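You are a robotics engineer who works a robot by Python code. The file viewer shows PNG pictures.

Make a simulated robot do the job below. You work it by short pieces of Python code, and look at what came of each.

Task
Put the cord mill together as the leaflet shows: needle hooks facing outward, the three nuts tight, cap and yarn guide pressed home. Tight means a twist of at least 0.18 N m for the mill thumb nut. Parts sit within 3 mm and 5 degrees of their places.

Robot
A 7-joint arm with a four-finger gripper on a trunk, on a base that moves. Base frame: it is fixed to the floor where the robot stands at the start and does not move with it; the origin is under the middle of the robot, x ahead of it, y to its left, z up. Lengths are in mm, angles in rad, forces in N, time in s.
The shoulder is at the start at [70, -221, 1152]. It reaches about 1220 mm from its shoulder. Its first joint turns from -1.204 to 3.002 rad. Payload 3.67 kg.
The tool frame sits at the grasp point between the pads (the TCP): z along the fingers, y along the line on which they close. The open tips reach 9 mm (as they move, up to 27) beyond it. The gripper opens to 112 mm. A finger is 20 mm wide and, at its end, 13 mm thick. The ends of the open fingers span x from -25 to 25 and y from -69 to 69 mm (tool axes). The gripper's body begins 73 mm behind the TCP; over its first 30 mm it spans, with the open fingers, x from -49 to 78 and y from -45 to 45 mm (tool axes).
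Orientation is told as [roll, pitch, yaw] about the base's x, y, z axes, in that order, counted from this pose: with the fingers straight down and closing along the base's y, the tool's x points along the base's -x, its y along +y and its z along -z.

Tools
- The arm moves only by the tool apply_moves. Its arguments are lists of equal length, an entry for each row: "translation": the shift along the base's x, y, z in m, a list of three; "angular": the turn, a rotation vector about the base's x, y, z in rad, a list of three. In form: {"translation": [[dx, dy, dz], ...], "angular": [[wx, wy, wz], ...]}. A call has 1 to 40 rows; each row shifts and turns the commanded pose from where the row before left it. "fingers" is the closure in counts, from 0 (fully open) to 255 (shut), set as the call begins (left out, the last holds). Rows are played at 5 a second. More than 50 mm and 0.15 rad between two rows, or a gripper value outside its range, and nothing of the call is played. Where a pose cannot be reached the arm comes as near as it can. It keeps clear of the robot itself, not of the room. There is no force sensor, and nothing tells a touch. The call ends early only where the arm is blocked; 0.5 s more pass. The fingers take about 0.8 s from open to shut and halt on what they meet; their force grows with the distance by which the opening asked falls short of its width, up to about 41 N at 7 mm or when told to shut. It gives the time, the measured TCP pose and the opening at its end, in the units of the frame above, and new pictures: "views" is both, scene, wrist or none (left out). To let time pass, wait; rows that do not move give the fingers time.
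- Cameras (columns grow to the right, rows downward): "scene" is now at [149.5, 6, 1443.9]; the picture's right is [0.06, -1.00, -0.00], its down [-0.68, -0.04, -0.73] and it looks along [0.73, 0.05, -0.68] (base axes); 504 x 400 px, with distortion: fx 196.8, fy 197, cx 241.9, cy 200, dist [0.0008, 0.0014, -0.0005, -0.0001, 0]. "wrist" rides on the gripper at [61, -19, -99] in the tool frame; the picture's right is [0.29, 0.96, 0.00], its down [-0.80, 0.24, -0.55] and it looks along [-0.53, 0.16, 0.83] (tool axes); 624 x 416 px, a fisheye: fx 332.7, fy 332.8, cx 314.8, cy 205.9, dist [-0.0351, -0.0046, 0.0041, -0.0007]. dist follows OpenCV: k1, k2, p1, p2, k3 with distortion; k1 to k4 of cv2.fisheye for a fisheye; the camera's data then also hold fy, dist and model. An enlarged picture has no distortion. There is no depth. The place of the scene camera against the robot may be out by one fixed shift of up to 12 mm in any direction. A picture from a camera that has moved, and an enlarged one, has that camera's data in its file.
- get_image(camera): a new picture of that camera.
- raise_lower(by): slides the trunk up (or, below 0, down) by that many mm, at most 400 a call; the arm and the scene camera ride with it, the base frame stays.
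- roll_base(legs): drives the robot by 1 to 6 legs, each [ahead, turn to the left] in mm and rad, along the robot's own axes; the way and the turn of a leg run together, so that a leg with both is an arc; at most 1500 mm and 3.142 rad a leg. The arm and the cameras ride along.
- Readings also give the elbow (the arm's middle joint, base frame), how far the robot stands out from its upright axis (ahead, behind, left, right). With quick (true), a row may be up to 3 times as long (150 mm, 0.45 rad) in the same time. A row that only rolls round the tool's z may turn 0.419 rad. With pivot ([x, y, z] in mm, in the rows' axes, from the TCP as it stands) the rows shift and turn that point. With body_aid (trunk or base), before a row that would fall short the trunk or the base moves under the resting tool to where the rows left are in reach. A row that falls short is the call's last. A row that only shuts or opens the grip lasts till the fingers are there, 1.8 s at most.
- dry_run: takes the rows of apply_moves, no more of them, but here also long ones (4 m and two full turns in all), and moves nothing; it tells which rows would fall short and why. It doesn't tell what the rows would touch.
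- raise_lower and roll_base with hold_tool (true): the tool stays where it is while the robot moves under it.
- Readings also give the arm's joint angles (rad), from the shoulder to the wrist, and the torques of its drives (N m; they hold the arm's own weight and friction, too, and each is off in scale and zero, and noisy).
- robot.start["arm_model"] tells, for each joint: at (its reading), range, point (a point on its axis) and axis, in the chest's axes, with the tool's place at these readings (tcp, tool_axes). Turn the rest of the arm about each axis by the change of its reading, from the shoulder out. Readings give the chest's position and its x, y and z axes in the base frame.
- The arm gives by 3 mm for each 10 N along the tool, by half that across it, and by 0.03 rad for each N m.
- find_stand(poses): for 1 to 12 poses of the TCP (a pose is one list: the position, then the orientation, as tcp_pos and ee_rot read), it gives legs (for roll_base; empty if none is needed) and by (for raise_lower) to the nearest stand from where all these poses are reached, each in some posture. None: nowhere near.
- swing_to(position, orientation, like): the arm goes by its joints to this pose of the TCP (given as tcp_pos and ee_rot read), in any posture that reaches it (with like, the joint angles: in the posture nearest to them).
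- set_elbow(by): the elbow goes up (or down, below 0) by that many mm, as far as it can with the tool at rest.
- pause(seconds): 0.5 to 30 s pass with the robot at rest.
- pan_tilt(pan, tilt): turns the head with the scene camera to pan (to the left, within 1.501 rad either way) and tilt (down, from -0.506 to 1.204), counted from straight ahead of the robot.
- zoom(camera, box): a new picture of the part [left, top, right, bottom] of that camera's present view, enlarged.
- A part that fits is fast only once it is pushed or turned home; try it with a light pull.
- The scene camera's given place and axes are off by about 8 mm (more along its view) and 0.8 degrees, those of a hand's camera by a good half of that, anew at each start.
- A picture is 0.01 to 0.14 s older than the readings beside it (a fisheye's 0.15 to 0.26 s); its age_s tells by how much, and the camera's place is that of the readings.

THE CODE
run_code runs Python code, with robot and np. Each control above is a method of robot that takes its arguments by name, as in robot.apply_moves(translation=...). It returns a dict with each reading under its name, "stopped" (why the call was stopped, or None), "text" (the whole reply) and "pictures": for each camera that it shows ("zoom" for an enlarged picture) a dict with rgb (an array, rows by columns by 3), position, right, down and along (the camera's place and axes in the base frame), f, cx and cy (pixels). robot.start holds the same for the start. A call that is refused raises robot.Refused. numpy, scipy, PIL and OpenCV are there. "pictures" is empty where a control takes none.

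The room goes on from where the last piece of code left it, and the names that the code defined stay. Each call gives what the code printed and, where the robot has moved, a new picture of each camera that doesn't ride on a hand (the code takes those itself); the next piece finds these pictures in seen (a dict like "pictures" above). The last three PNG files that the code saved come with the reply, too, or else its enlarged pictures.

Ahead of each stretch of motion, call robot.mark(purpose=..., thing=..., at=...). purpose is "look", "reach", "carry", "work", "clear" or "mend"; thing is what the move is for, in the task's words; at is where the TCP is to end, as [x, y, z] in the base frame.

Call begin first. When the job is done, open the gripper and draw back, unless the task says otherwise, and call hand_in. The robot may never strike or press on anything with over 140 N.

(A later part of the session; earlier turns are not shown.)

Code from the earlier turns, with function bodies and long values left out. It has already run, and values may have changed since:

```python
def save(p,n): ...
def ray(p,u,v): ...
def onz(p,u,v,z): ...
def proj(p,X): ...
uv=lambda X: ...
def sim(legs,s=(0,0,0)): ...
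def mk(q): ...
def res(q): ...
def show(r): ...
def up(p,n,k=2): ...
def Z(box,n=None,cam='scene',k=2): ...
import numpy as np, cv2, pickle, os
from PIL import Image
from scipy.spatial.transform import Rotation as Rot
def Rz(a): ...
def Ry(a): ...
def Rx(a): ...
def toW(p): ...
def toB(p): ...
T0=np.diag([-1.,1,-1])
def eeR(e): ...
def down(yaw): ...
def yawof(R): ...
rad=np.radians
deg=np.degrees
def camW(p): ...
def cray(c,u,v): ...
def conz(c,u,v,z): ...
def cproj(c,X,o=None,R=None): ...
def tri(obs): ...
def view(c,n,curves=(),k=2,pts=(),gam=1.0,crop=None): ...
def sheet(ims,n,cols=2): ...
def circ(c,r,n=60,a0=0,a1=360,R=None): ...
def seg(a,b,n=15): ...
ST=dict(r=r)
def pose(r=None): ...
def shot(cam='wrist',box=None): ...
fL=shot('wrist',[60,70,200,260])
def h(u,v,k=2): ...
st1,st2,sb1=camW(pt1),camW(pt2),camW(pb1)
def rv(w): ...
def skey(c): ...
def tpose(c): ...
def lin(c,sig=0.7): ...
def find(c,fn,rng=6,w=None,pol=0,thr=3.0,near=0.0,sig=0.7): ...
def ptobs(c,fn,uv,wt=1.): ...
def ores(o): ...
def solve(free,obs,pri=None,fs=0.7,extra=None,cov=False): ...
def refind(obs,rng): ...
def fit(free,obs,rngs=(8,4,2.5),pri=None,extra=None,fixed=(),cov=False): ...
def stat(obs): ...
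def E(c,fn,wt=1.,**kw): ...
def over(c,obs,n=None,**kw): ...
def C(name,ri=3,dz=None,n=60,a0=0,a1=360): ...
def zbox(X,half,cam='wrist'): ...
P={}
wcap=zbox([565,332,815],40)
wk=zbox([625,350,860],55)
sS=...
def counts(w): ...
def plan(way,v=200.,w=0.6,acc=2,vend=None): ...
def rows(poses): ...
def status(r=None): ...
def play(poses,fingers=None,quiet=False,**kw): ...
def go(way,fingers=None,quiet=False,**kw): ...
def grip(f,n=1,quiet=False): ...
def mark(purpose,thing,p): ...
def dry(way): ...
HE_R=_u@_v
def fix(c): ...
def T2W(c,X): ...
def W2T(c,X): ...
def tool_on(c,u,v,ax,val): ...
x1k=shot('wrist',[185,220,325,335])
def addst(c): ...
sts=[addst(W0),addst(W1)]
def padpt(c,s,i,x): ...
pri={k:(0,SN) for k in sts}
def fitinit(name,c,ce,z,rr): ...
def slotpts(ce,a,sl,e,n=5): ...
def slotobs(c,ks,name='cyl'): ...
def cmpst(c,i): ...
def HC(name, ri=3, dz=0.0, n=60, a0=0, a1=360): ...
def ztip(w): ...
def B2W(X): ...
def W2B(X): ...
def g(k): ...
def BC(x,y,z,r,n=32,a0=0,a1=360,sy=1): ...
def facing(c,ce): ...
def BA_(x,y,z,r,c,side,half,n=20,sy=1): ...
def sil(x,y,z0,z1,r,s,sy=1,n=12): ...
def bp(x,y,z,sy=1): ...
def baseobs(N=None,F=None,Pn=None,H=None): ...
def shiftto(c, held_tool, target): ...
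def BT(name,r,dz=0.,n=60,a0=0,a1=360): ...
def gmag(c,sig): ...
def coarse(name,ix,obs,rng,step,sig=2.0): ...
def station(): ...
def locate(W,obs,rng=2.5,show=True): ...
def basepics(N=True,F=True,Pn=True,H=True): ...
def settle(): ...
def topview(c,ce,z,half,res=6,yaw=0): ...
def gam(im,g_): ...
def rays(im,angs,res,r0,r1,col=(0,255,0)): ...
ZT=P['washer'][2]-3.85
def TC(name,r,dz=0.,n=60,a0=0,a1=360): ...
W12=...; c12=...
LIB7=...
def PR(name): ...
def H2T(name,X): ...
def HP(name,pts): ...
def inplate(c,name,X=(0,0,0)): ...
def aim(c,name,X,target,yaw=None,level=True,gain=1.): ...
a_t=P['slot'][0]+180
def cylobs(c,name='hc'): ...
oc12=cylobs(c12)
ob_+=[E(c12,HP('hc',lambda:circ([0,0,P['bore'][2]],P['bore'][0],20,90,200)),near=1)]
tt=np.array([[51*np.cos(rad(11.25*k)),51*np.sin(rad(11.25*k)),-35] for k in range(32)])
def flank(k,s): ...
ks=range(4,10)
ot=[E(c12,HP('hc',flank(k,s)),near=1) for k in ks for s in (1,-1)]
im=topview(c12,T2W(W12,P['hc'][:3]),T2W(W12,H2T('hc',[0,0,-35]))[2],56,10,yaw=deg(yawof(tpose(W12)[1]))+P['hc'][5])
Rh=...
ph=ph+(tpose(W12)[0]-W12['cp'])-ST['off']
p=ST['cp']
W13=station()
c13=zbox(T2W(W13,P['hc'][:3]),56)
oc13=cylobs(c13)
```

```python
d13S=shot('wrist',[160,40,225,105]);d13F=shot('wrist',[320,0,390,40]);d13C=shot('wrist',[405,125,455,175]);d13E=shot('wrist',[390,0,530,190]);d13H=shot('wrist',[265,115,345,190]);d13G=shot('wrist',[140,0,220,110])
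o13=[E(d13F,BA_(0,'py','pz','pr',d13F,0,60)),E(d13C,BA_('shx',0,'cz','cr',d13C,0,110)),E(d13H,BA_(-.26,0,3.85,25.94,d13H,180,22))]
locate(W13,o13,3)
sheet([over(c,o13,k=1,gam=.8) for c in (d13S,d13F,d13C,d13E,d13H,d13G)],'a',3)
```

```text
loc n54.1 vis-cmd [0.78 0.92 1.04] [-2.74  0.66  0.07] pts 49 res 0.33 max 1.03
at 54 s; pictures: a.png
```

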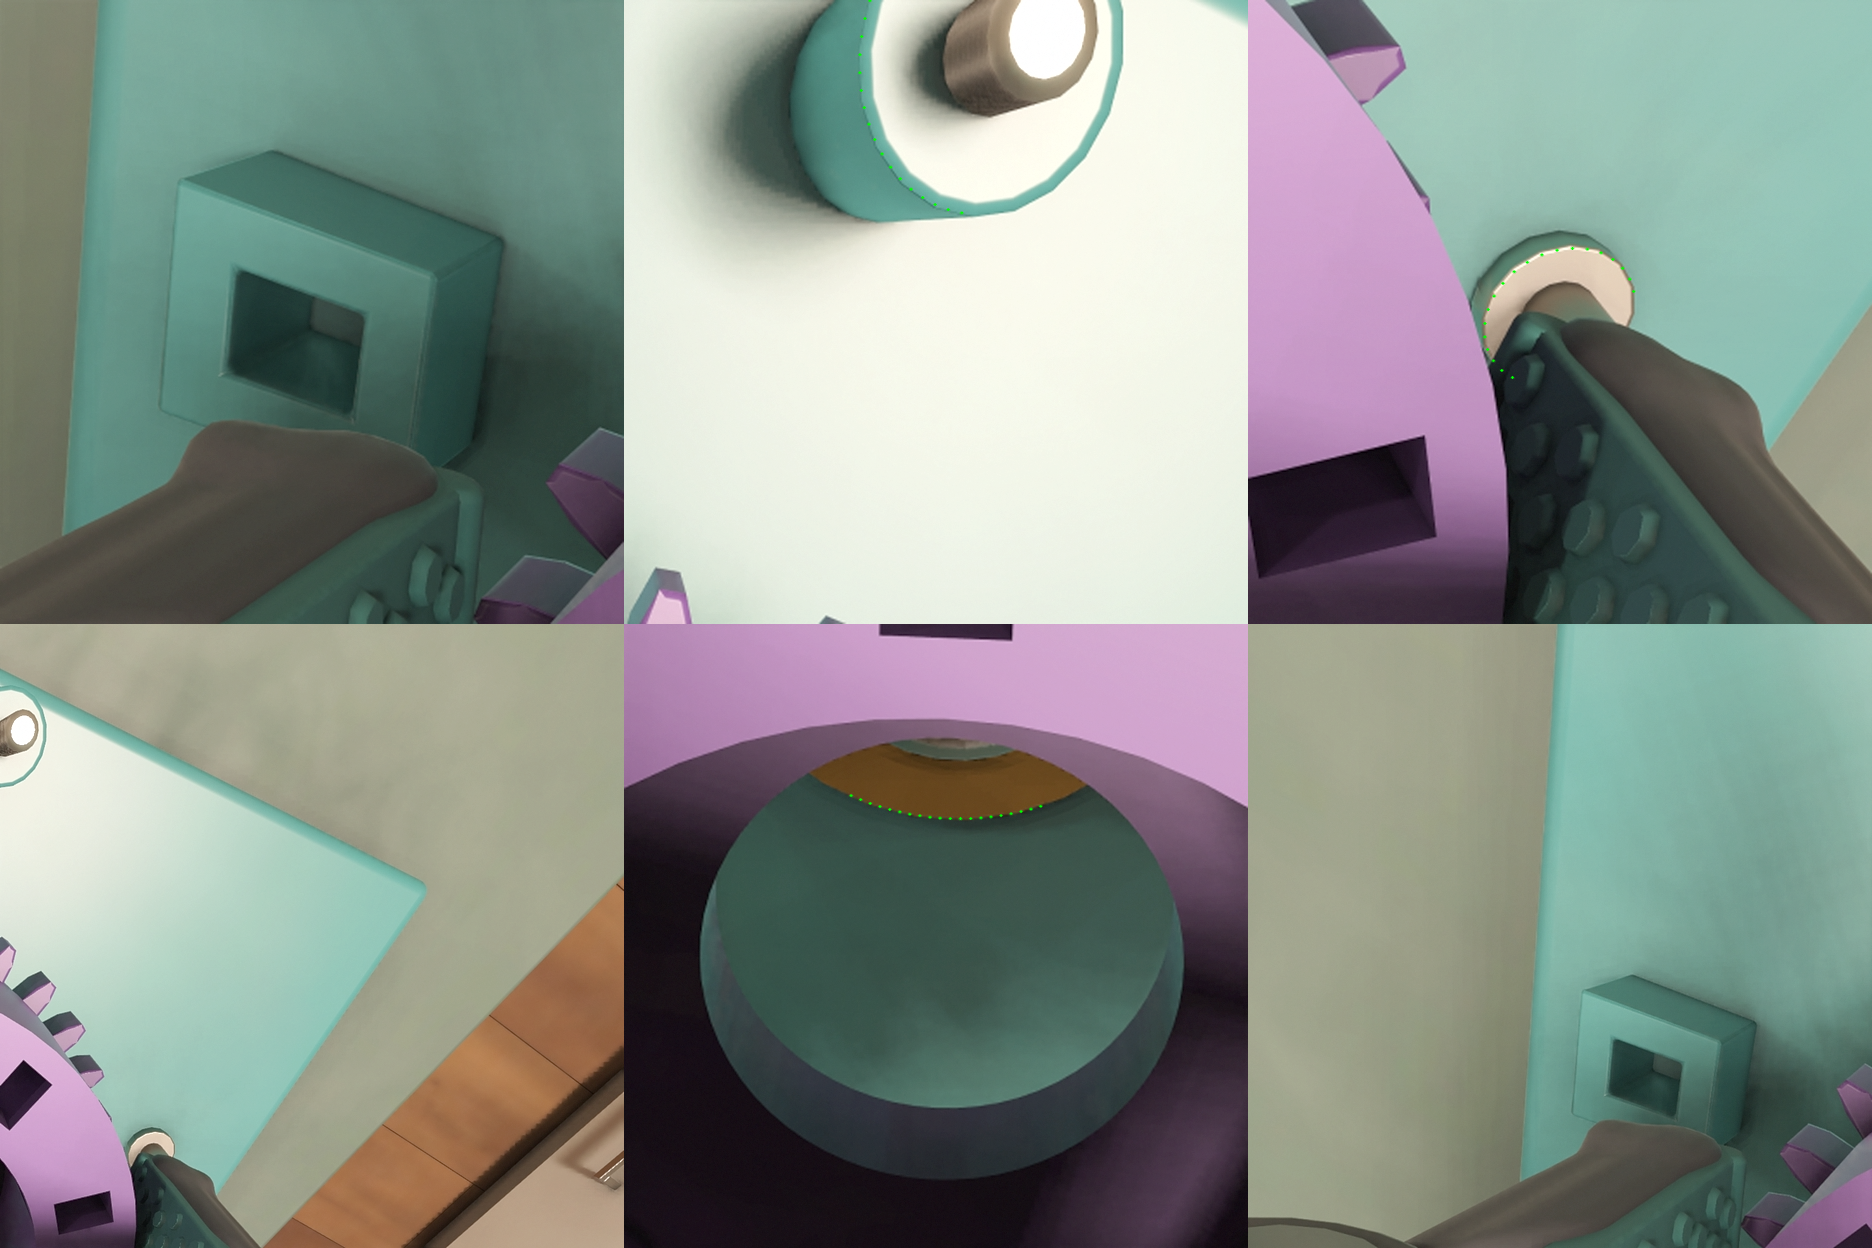

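```python
o13+=[E(d13F,BC(0,'py','sz','srt',16))]
P['sock']=np.array([-82.,20.,4.6,10.])  # x, top z, hole half, outer half
def sockedge(i,e,n=7,m=1.2,z=None):
    def f(c):
        x,zt,hh=P['sock'][0],P['sock'][1],P['sock'][i]; return B2W(seg([hh,-hh+m,0],[hh,hh-m,0],n)@Rz(e*np.pi/2).T+[x,0,zt])
    return f
X,e=tri([(fix(d13S),295,340),(fix(sb1),*h(201,387))]);print(W2B(X),e)
P['sock'][:2]=W2B(X)[[0,2]]
mo=[ptobs(d13S,lambda c,a=a,b=b:B2W([P['sock'][0]+a*P['sock'][2],b*P['sock'][2],P['sock'][1]]),uv_) for a,b,uv_ in [(-1,1,(234,266)),(1,1,(367,314)),(1,-1,(353,417)),(-1,-1,(225,373))]]
solve([('sock',[0,1,2])],mo,fs=2);print(P['sock'],stat(mo))
osk=[E(d13S,sockedge(2,e),thr=1.5) for e in range(4)]+[E(d13S,sockedge(3,e),thr=1.5,near=1) for e in range(3)]
print(fit(['sock'],osk,(8,4,2)),P['sock'])
print('plate corner',W2B(conz(fix(d13E),427,886-624,P['B'][2])),W2B(conz(d13E,220,1192-624,P['B'][2])),W2B(conz(fix(d13G),1558-1248,10,P['B'][2])),W2B(conz(d13G,1521-1248,1170-624,P['B'][2])))
locate(W13,o13+osk,1)
print(inplate(W13,'hc',[0,0,-45]))
sheet([over(c,o13+osk,k=1,gam=.8) for c in (d13S,d13F)],'a')
```

```text
[-83.38  -0.27  22.78] [1.41, 1.41]
[-84.32  21.17   4.81  10.  ] [(2, 10.33), (2, 3.14), (2, 0.38), (2, 10.86)]
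[(7, 0.08), (7, 0.15), (0, None), (7, 0.42), (5, 0.06), (7, 0.32), (0, None)] [-83.77  22.87   4.66  10.09]
plate corner [133.28  96.85   0.  ] [135.39  -5.28   0.  ] [-111.49   52.52    0.  ] [-111.58  -31.17    0.  ]
loc n54.1 vis-cmd [0.82 0.95 1.04] [-2.92  0.9   0.17] pts 90 res 0.35 max 1.54
(array([-0.54,  0.74, 85.71]), array([-3.13, -1.02]), np.float64(0.02628200609900847))
at 54 s; pictures: a.png
```

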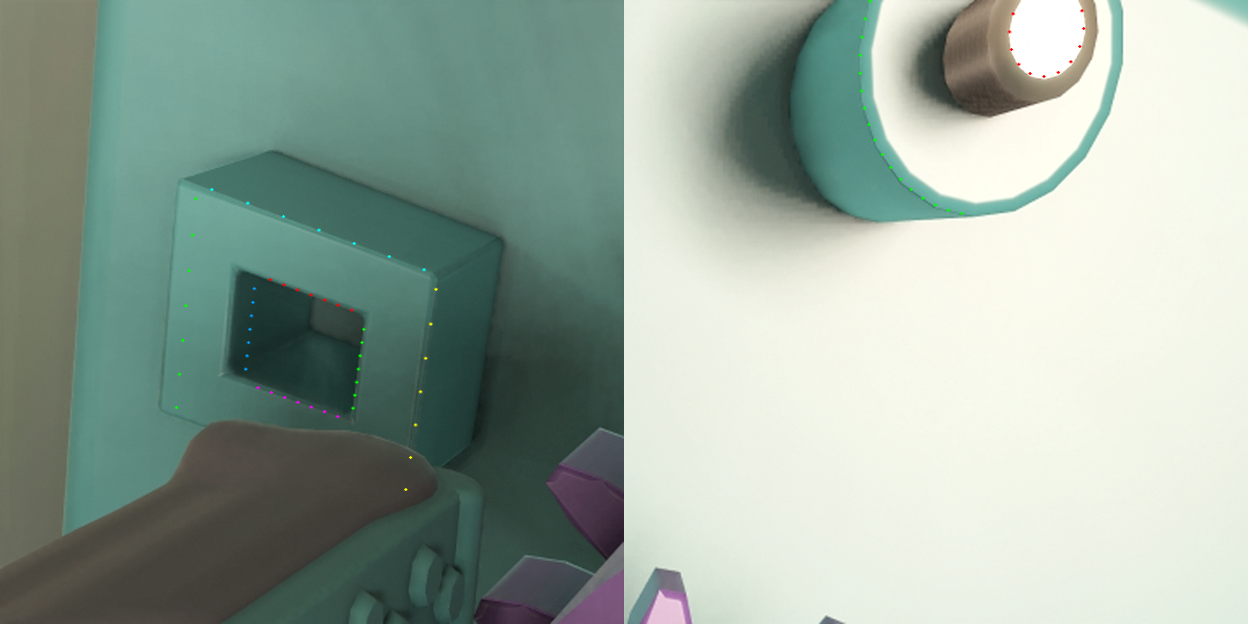

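```python
P['sock']=np.array([-84.7,22.9,5.6,4.66,11.,10.])
def sockedge(i,e,n=7,m=1.2):
    def f(c):
        x,zt=P['sock'][:2]; a,b=P['sock'][i:i+2]
        if e%2: a,b=b,a
        return B2W(seg([a,-b+m,0],[a,b-m,0],n)@Rz(e*np.pi/2).T+[x,0,zt])
    return f
def sockobs(c,inner=range(4),outer=range(4)): return [E(c,sockedge(2,e),thr=1.5) for e in inner]+[E(c,sockedge(4,e),thr=1.5,near=1) for e in outer]
osk=sockobs(d13S,outer=(1,2));print(fit(['sock'],osk,(5,3,2)),P['sock'])
locate(W13,o13+osk,.5)
ph,Rh=aim(W13,'hc',[0,0,-45],[0,0,21.5],yaw=0)
go([(ph+[0,0,40],Rh,70),(ph,None,55)],quiet=True);settle();status()
W14=station();d14H=zbox(T2W(W14,H2T('hc',[0,0,-38])),22);d14S=zbox(B2W([-85,0,22]),22);d14F=shot('wrist',[300,0,440,30]);d14C=zbox(B2W([102,0,30]),45)
o14=[E(d14H,BA_(0,0,'hz','hri',d14H,180,110))]+sockobs(d14S,outer=(1,2))
locate(W14,o14,2);print(inplate(W14,'hc',[0,0,-45]))
sheet([over(c,o14,k=1,gam=.7) for c in (d14H,d14S,d14C)]+[view(W14,None,k=1)],'a')
```

```text
[(7, 0.05), (7, 0.2), (7, 0.21), (7, 0.48), (7, 0.39), (7, 0.3)] [-84.56  22.87   5.44   4.67  10.88  10.07]
loc n54.1 vis-cmd [0.82 0.95 1.04] [-2.93  0.9   0.16] pts 99 res 0.36 max 1.54
t 56.5 p [ 613.28 -216.8   889.2 ] yaw -168.7 err [0.58 0.51 1.23] mrad [ 1.3  2.  -2. ] w 89.5 j [1.785, 0.967, 1.227, 2.145, 1.585, 1.367, 0.953] tq [36.45, -4.12, 18.49, 0.82, -0.27, 0.09, 0.02] 
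loc n56.5 vis-cmd [0.48 0.72 1.93] [1.37 0.93 0.25] pts 57 res 0.33 max 0.89
(array([-0.01, -0.34, 22.39]), array([ 4.26, -0.53]), np.float64(0.005217814680111383))
at 57 s; pictures: scene, a.png
```

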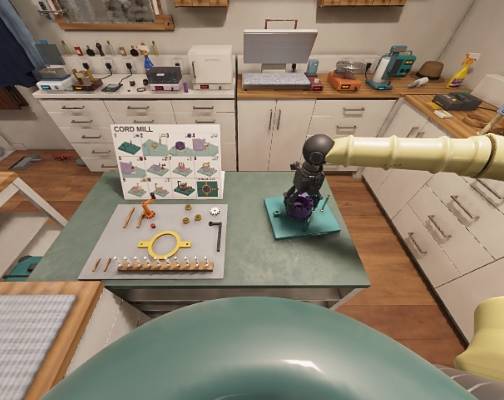

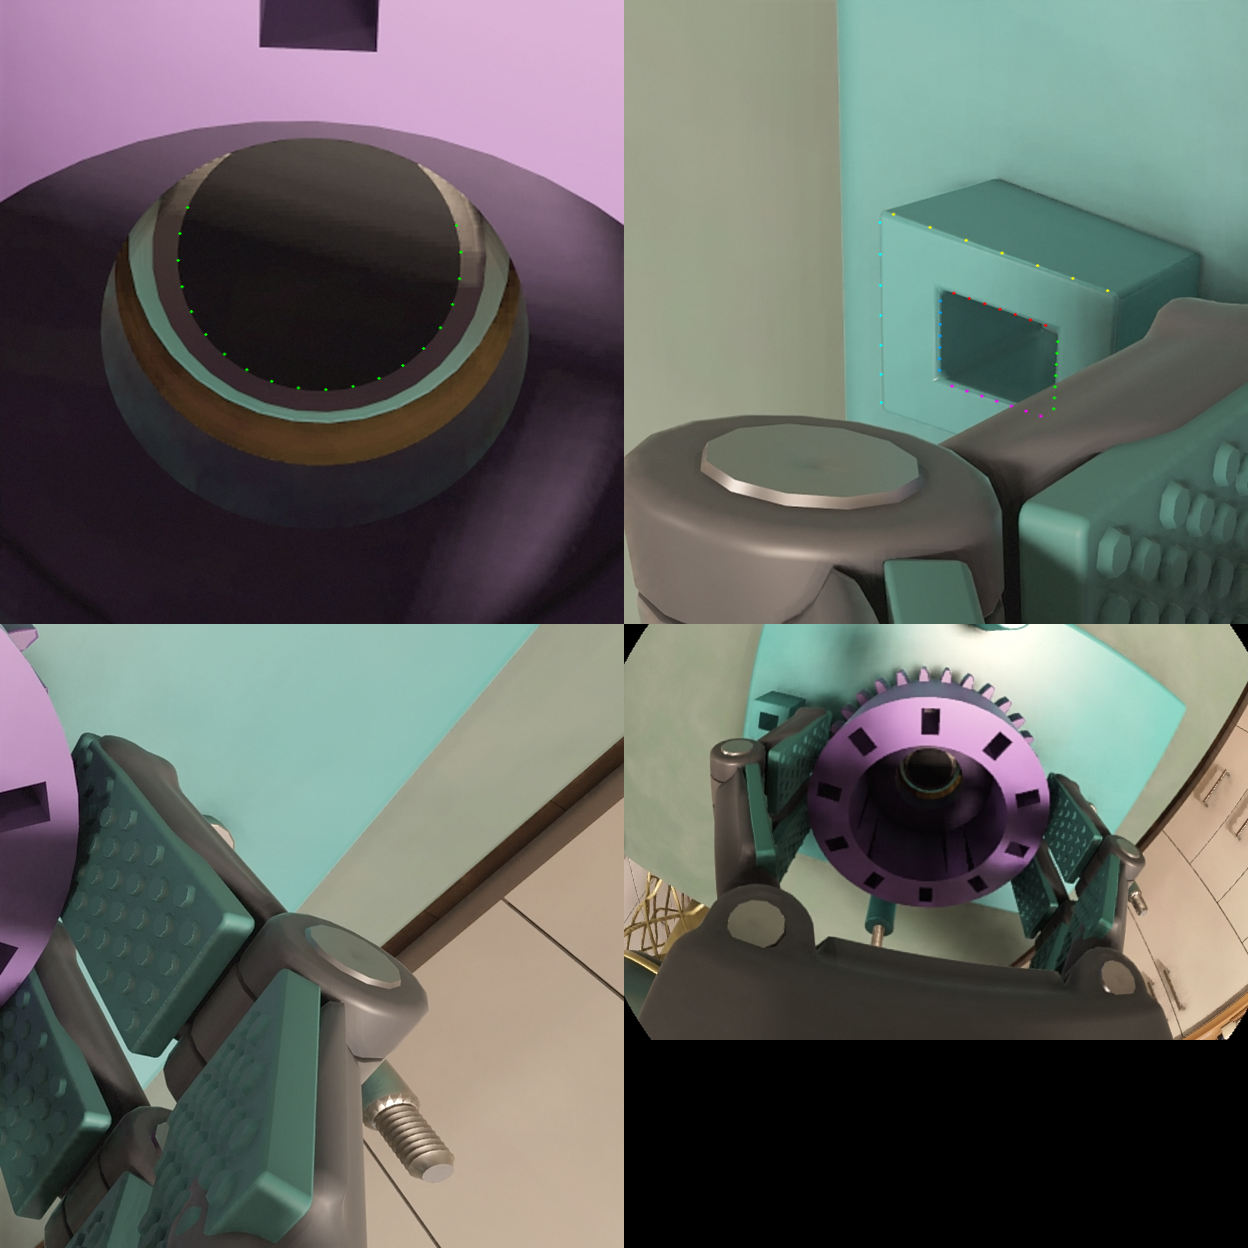

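```python
d14N=zbox(B2W([0,-80,55]),22)
o14+=[E(d14N,BA_(0,'py','pz','pr',d14N,0,120,sy=-1))]
locate(W14,o14,.5);print(inplate(W14,'hc',[0,0,-45]))
X,e=tri([(fix(d14C),438,1173-624),(fix(sb1),*h(816,189))]);print('shaft top',W2B(X),e)
ph,Rh=aim(W14,'hc',[0,0,-45],[0,0,3.6],yaw=0)
mark('carry','needle cylinder',ph)
go([([ph[0],ph[1],ST['cp'][2]-1],Rh,10),(ph,None,20)],quiet=True);settle();status()
W15=station();d15H=zbox(T2W(W15,H2T('hc',[0,0,-33])),22);d15S=zbox(B2W([-85,0,22]),22);d15N=zbox(B2W([0,-80,55]),22);c15=zbox(T2W(W15,P['hc'][:3]),56);d15C=zbox(B2W([102,0,80]),22)
o15=[E(d15H,BC(0,0,'hz','hri'))]+sockobs(d15S,inner=(1,2),outer=(1,2))+[E(d15N,BA_(0,'py','pz','pr',d15N,0,120,sy=-1))]
locate(W15,o15,2);oc15=cylobs(c15);print(fit(['hc'],oc15,(5,2))[:4],P['hc']);print(inplate(W15,'hc',[0,0,-45]))
sheet([over(c,o15,k=1,gam=.7) for c in (d15H,d15S,d15N,d15C)],'a')
```

```text
loc n56.5 vis-cmd [0.36 0.79 1.76] [ 1.3   0.78 -0.2 ] pts 65 res 0.33 max 1.51
(array([-0.08, -0.45, 22.22]), array([ 4.18, -0.68]), np.float64(-0.0209689265257699))
shaft top [103.53  -0.55  86.19] [0.56, 0.56]
t 58.7 p [ 614.1  -216.09  872.2 ] yaw -168.6 err [0.94 1.06 2.85] mrad [-1.5  1.5 -1.3] w 89.5 j [1.735, 0.96, 1.236, 2.138, 1.541, 1.358, 0.963] tq [34.13, -3.94, 18.88, 1.37, -0.13, 0.13, -0.01] 
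loc n58.7 vis-cmd [0.27 1.33 1.98] [0.16 0.68 0.91] pts 57 res 0.35 max 0.49
[(77, 0.13), (51, 0.08), (5, 0.03), (5, 0.1)] [-0.07  0.26 -1.24  2.58  3.57 86.13]
(array([-0.5 ,  0.  ,  3.84]), array([-0.85, -0.74]), np.float64(0.06431741321983338))
at 59 s; pictures: scene, a.png
```

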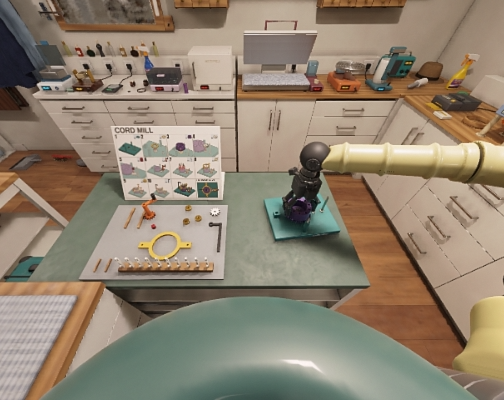

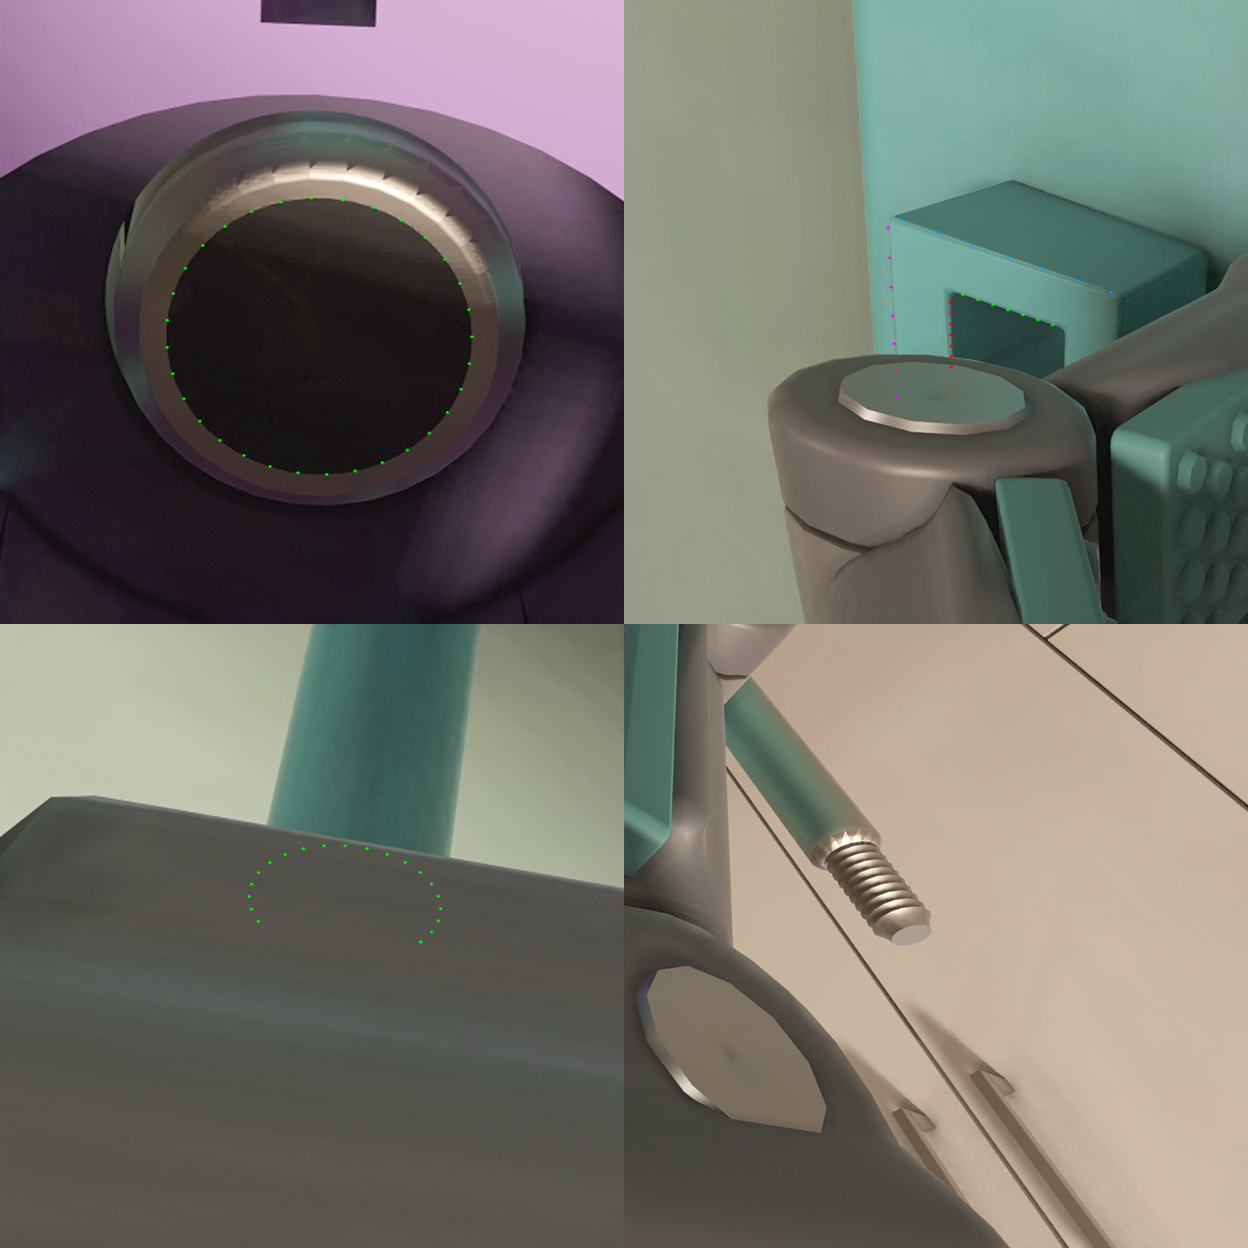

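```python
P['cB']=np.array([-0.5,0,48.85,0,0,0.06])
sI=zbox([625,130,815],75,'scene')
P['idl']=np.r_[conz(fix(st2),*h(738,136),ZT+10),0.]
print(P['idl'],conz(fix(fL),*h(996,933),ZT+10))
ims=[rays(gam(topview(c,P['idl'],ZT+10,30,10),1.5),np.arange(12)*30,10,22,27) for c in (sI,fL)]
ims+=[topview(sI,[590,140],ZT+9,100,3),topview(sS['crank'],[600,340],ZT+9,100,3)]
sheet(ims,'a')
```

```text
[633.78 106.64 817.92   0.  ] [633.9  109.04 817.92]
at 59 s; pictures: a.png
```

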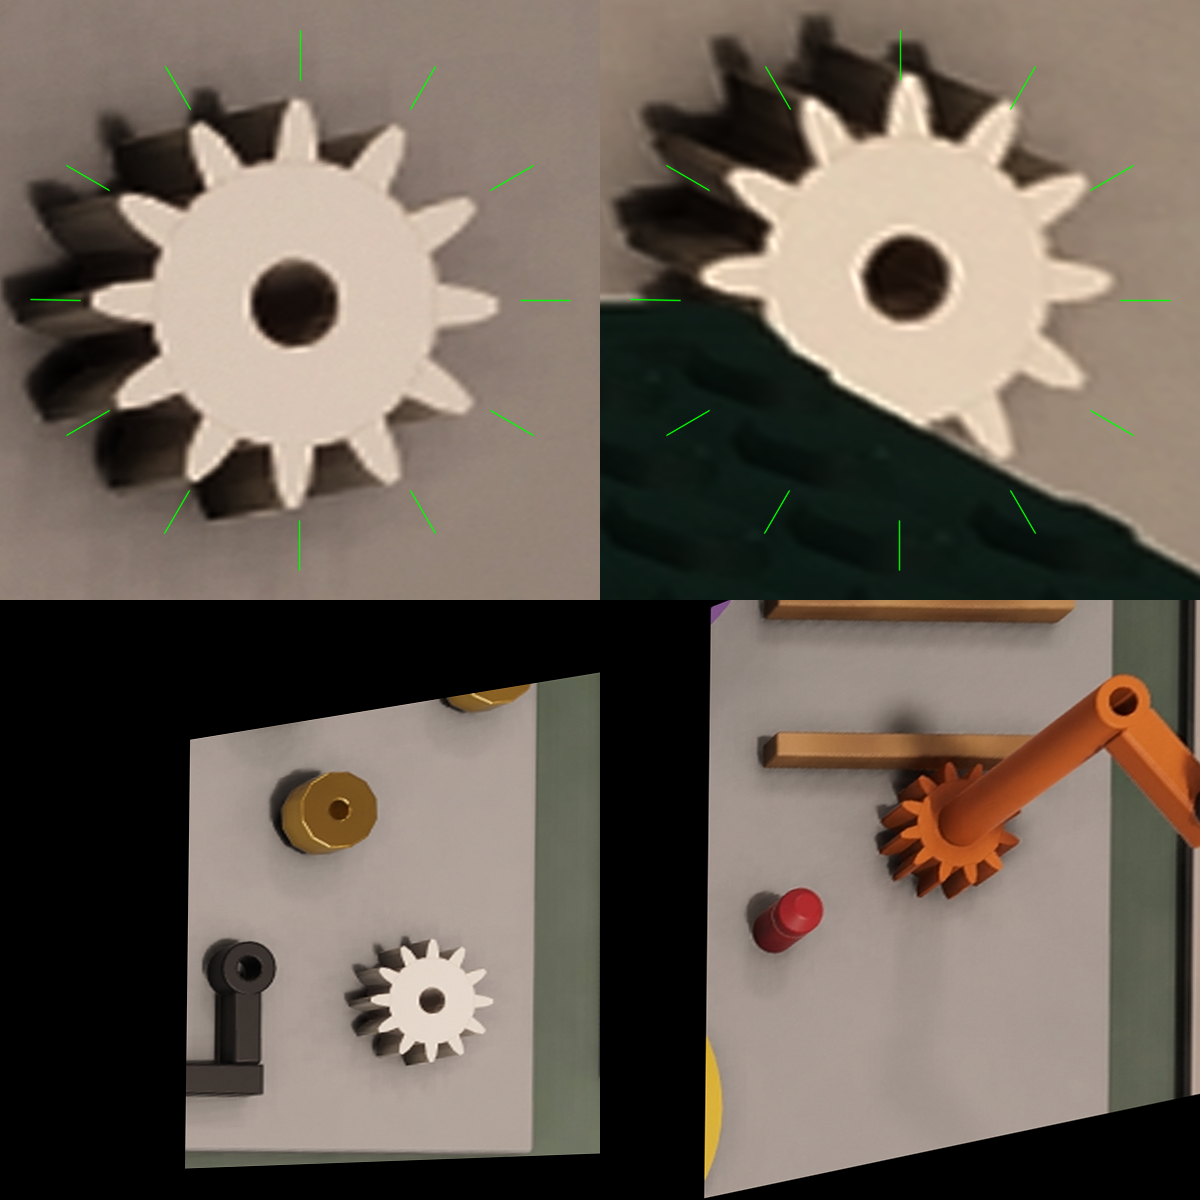

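```python
p=ST['cp'];mark('clear','needle cylinder',p+[0,0,80])
grip(counts(98),quiet=True)
go([(p+[0,0,25],None,70),(p+[0,0,80],None,140)],quiet=True)
P['idl']=np.array([633.8,108.,ZT+10,-0.8])
Rg=down(rad(-75.8));tg=P['idl'][:3]-Rg@[15,0,0];tg[2]=ZT+2+ztip(39.5)
mark('reach','idler gear',tg)
go([([615,-150,958],None,170),(tg+[0,-10,75],Rg,190),(tg+[0,0,35],None,100)],fingers=counts(50),acc=3,w=.75,quiet=True);settle();status()
W16=station();i16=zbox(P['idl'][:3],30);g16=zbox([560,95,812],45);l16=shot('wrist',[440,120,600,300])
sheet([view(i16,None,[circ(P['idl'][:3],4.3,16)],k=1),view(g16,None,k=1),view(W16,None,k=1),view(l16,None,k=1)],'a')
```

```text
t 65.3 p [639.24  94.03 876.  ] yaw -75.6 err [1.76 0.57 3.04] mrad [-4.1 -4.1  3.7] w 50.2 j [1.67, 0.356, 1.354, 1.876, 1.604, 1.375, -0.318] tq [44.34, 0.82, 19.77, 0.85, -0.23, -0.02, -0.17]
at 65 s; pictures: scene, a.png
```

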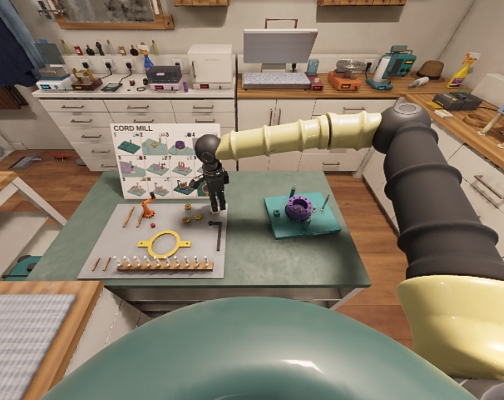

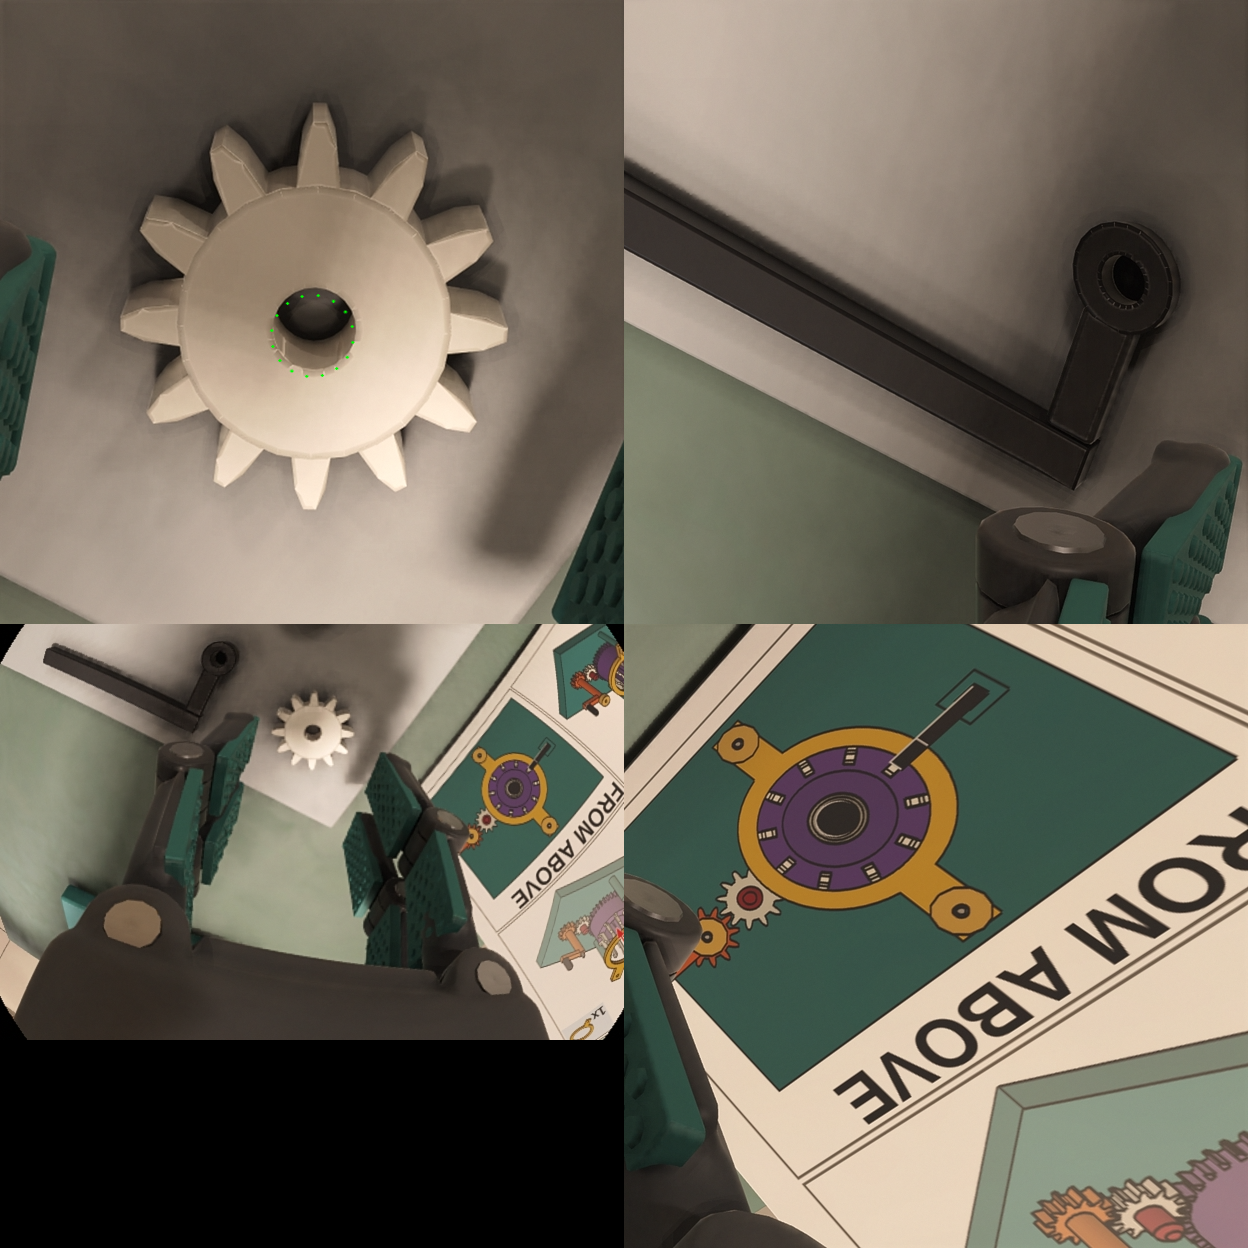

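```python
def station():
    W=shot(); k=skey(W); W['cp'],W['cR']=ST['cp'].copy(),ST['cR'].copy()
    if k not in P:
        pc=W['o0']-W['Rt']@np.array([61.7,-17.9,-100.2]); Rc=W['R0']@HE_R.T
        P[k]=np.r_[.45*(pc-W['p']),.5*Rot.from_matrix(Rc@W['Rt'].T).as_rotvec()*1e3]; pri[k]=(P[k].copy(),np.array([.7,.7,.8,.7,.7,.7])); sts.append(k)
    return fix(W)
sts.remove(skey(W16));del P[skey(W16)];W16=station();print(P[skey(W16)])
P['gd']=np.array([4.4,14.3,2.0,1.2])  # bore, root, tooth half widths at r=15.5 and 18.8
def gearcurves(ks=range(12),bore=True):
    L=[lambda:circ([0,0,0],P['gd'][0],24)] if bore else []
    for k in ks:
        for s in (1,-1): L.append(lambda k=k,s=s:seg([15.8,s*P['gd'][2],0],[19.,s*P['gd'][3],0],5)@Rz(rad(30*k)).T)
    return L
def WP(name,f): return lambda c:(f() if callable(f) else f)@Rz(rad(P[name][3])).T+P[name][:3]
oi=[E(i16,WP('idl',f),near=.5,thr=2) for f in gearcurves()]
print(coarse('idl',[0,1,3],oi,[2,2,3],[.2,.2,.5]))
s=fit([('idl',[0,1,3]),('gd',[0,2,3])],oi,(4,2.5,2));print(s[:6],P['idl'],P['gd'],W2T(W16,P['idl'][:3]))
l2=shot('wrist',[455,170,520,235]);l3=shot('wrist',[540,10,624,110]);l4=shot('wrist',[490,110,560,180])
G16=[g16,zbox([480,78,812],45)]
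sheet([over(i16,oi,k=1),view(l2,None,k=1),view(l3,None,k=1),view(l4,None,k=1)],'a')
```

```text
[ 0.4  -0.04 -0.02  0.4   0.83 -1.37]
[1.6 0.4 0. ]
[(24, 0.12), (5, 0.48), (5, 0.41), (5, 1.25), (5, 0.31), (5, 0.73)] [635.47 108.35 817.92  -1.08] [ 4.39 14.3   2.05  1.42] [15.21 -0.62 57.99]
at 65 s; pictures: a.png
```

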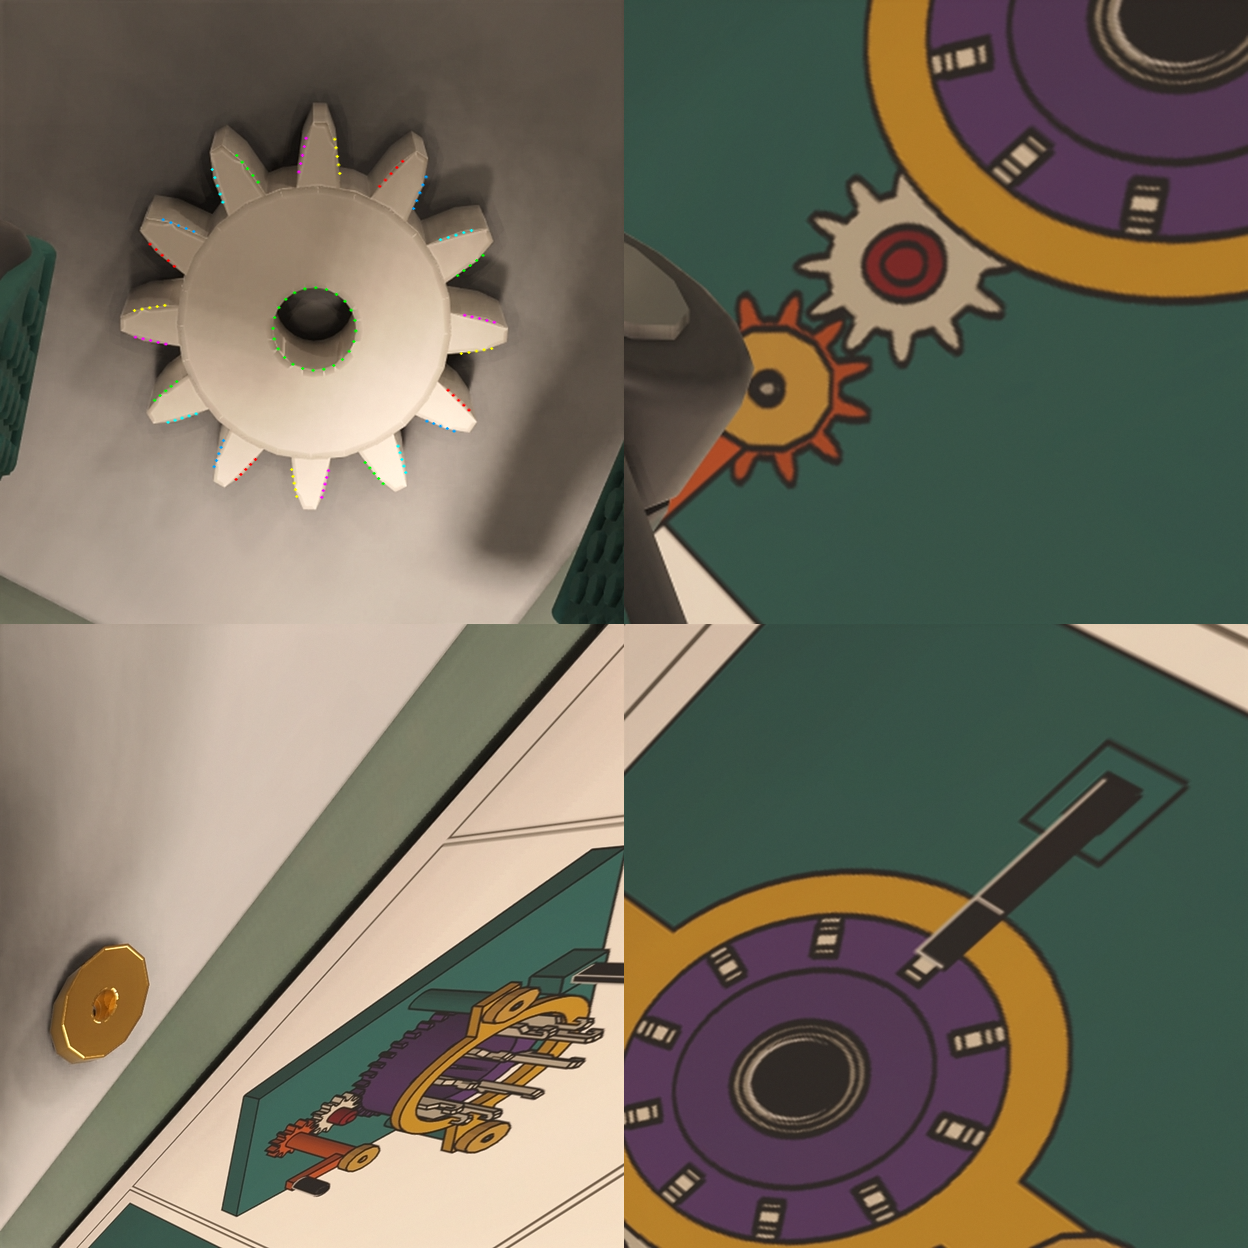

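```python
def aimtool(W,p,R):
    q,Q=tpose(W); return W['cp']+np.array(p,float)-q, R@Q.T@W['cR']
Rg=down(rad(P['idl'][3]+15-90));tg=P['idl'][:3]-Rg@[15,0,0];tg[2]=ZT+2+ztip(39.5)
ph,Rh=aimtool(W16,tg,Rg);mark('reach','idler gear',tg)
go([(ph+[0,0,22],Rh,60),(ph,None,45)],quiet=True);grip(counts(33),quiet=True);settle();status()
W17=station();i17=zbox(P['idl'][:3],30)
P['hi']=np.r_[W2T(W17,P['idl'][:3]),0,0,P['idl'][3]-deg(yawof(tpose(W17)[1]))]
def gearobs(c,name): return [E(c,HP(name,f),near=.5,thr=2) for f in gearcurves()]
oi=gearobs(i17,'hi');print(coarse('hi',[0,1,2],oi,[2,2,3],.25));s=fit([('hi',[0,1,2,5])],oi,(4,2.5,2));print(s[:6],P['hi'])
over(i17,oi,'a',gam=.8)
```

```text
t 68.4 p [636.46  93.34 836.2 ] yaw -76.2 err [-0.46  0.07  1.27] mrad [ 1.4 -3.1 -0.2] w 39.5 j [1.634, 0.353, 1.319, 1.869, 1.56, 1.33, -0.304] tq [46.18, 2.11, 19.06, 1.98, -0.15, 0.2, 0.08] 
[-1.25 -2.    3.  ]
[(23, 0.57), (5, 0.29), (5, 0.84), (5, 0.27), (5, 0.86), (5, 0.38)] [14.17  0.1  20.69  0.    0.   75.15]
at 68 s; pictures: scene, a.png
```

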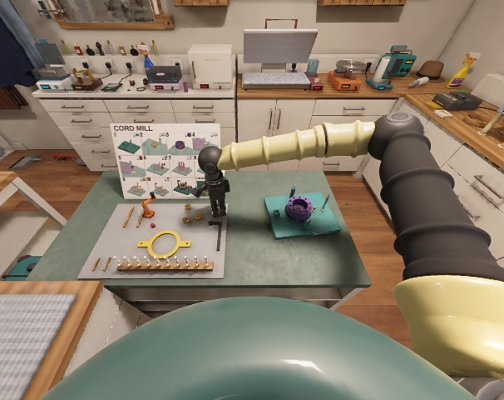

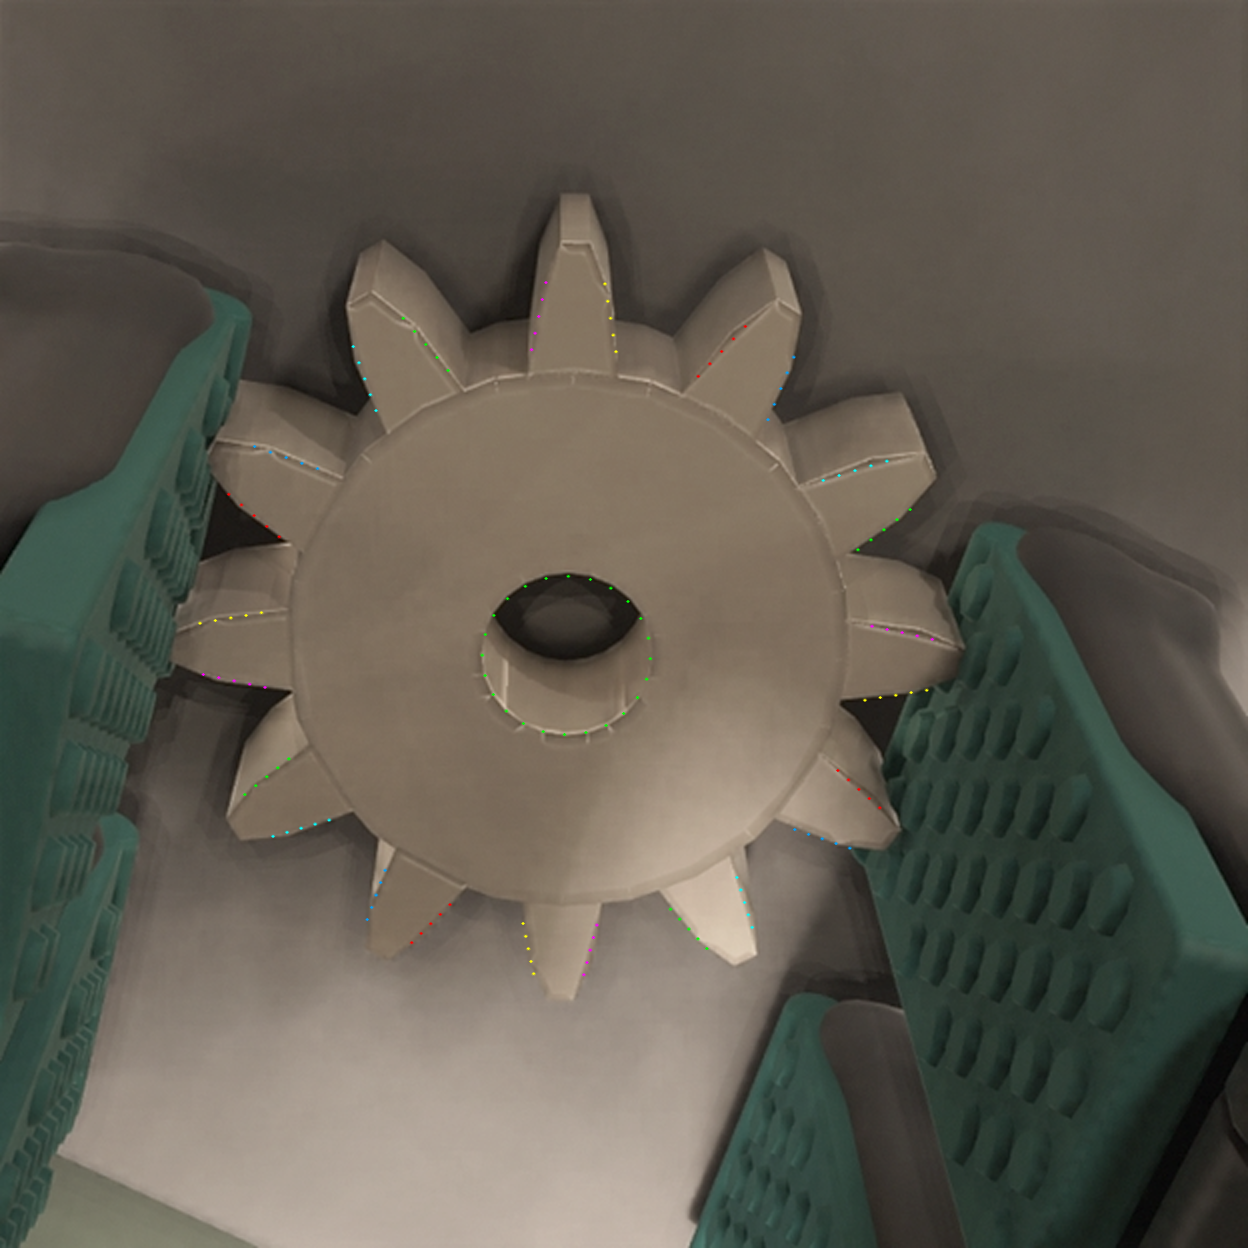

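```python
P['kg']=np.r_[P['crk'][:2],ZT+10,12.5];P['gt']=np.array([20.4,14.25])
def tipseg(k): return lambda:seg([P['gt'][0],-.45,0],[P['gt'][0],.45,0],3)@Rz(rad(30*k)).T
def rootarc(k): return lambda:circ([0,0,0],P['gt'][1],4,30*k+11,30*k+19)
def outward(c,name,fn,wp=True):
    # teeth whose tip edge is the outline (turned away from the camera)
    fix(c); ce=fn(np.zeros((1,3)))(c)[0]; v=(ce-c['o'])[:2]; v/=np.linalg.norm(v); L=[]
    for k in range(12):
        d=(fn(np.array([[np.cos(rad(30*k)),np.sin(rad(30*k)),0]]))(c)[0]-ce)[:2]
        L.append(d@v)
    return np.array(L)
okg=[]
for c in (x1k,wk,wcap):
    dd=outward(c,'kg',lambda X:WP('kg',X))
    ks=[k for k in range(12) if dd[k]<0.75]
    okg+=[E(c,WP('kg',f),near=1,thr=2) for f in gearcurves(ks,False)]+[E(c,WP('kg',tipseg(k)),near=1,thr=2) for k in ks]+[E(c,WP('kg',rootarc(k)),near=1,thr=2) for k in ks if dd[k]<.6]
s=fit(['kg','gt',('gd',[2,3])],okg,(3,2));print(P['kg'],P['gt'],P['gd'],ZT)
def gearobs(c,name):
    return [E(c,HP(name,f),near=.5,thr=2) for f in gearcurves(bore=False)]+[E(c,HP(name,tipseg(k)),near=1,thr=2,wt=2) for k in range(12)]+[E(c,HP(name,rootarc(k)),near=1,thr=2) for k in range(12)]
oi=gearobs(i17,'hi');s=fit([('hi',[0,1,2,5])],oi,(4,2.5,2));print(P['hi'],'width',2*(P['gt'][0]*np.cos(rad(15))+.7*np.sin(rad(15))))
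sheet([over(x1k,okg,k=3,crop=(335,90,555,300)),over(i17,oi,k=1),over(wk,okg,k=3,crop=(230,60,440,270))],'a')
```

```text
[620.51 366.9  818.07  11.53] [20.38 14.45] [ 4.39 14.3   2.06  1.38] 807.9246667025951
[14.7  -0.09 19.28  0.    0.   75.12] width 39.72738640805274
at 68 s; pictures: a.png
```

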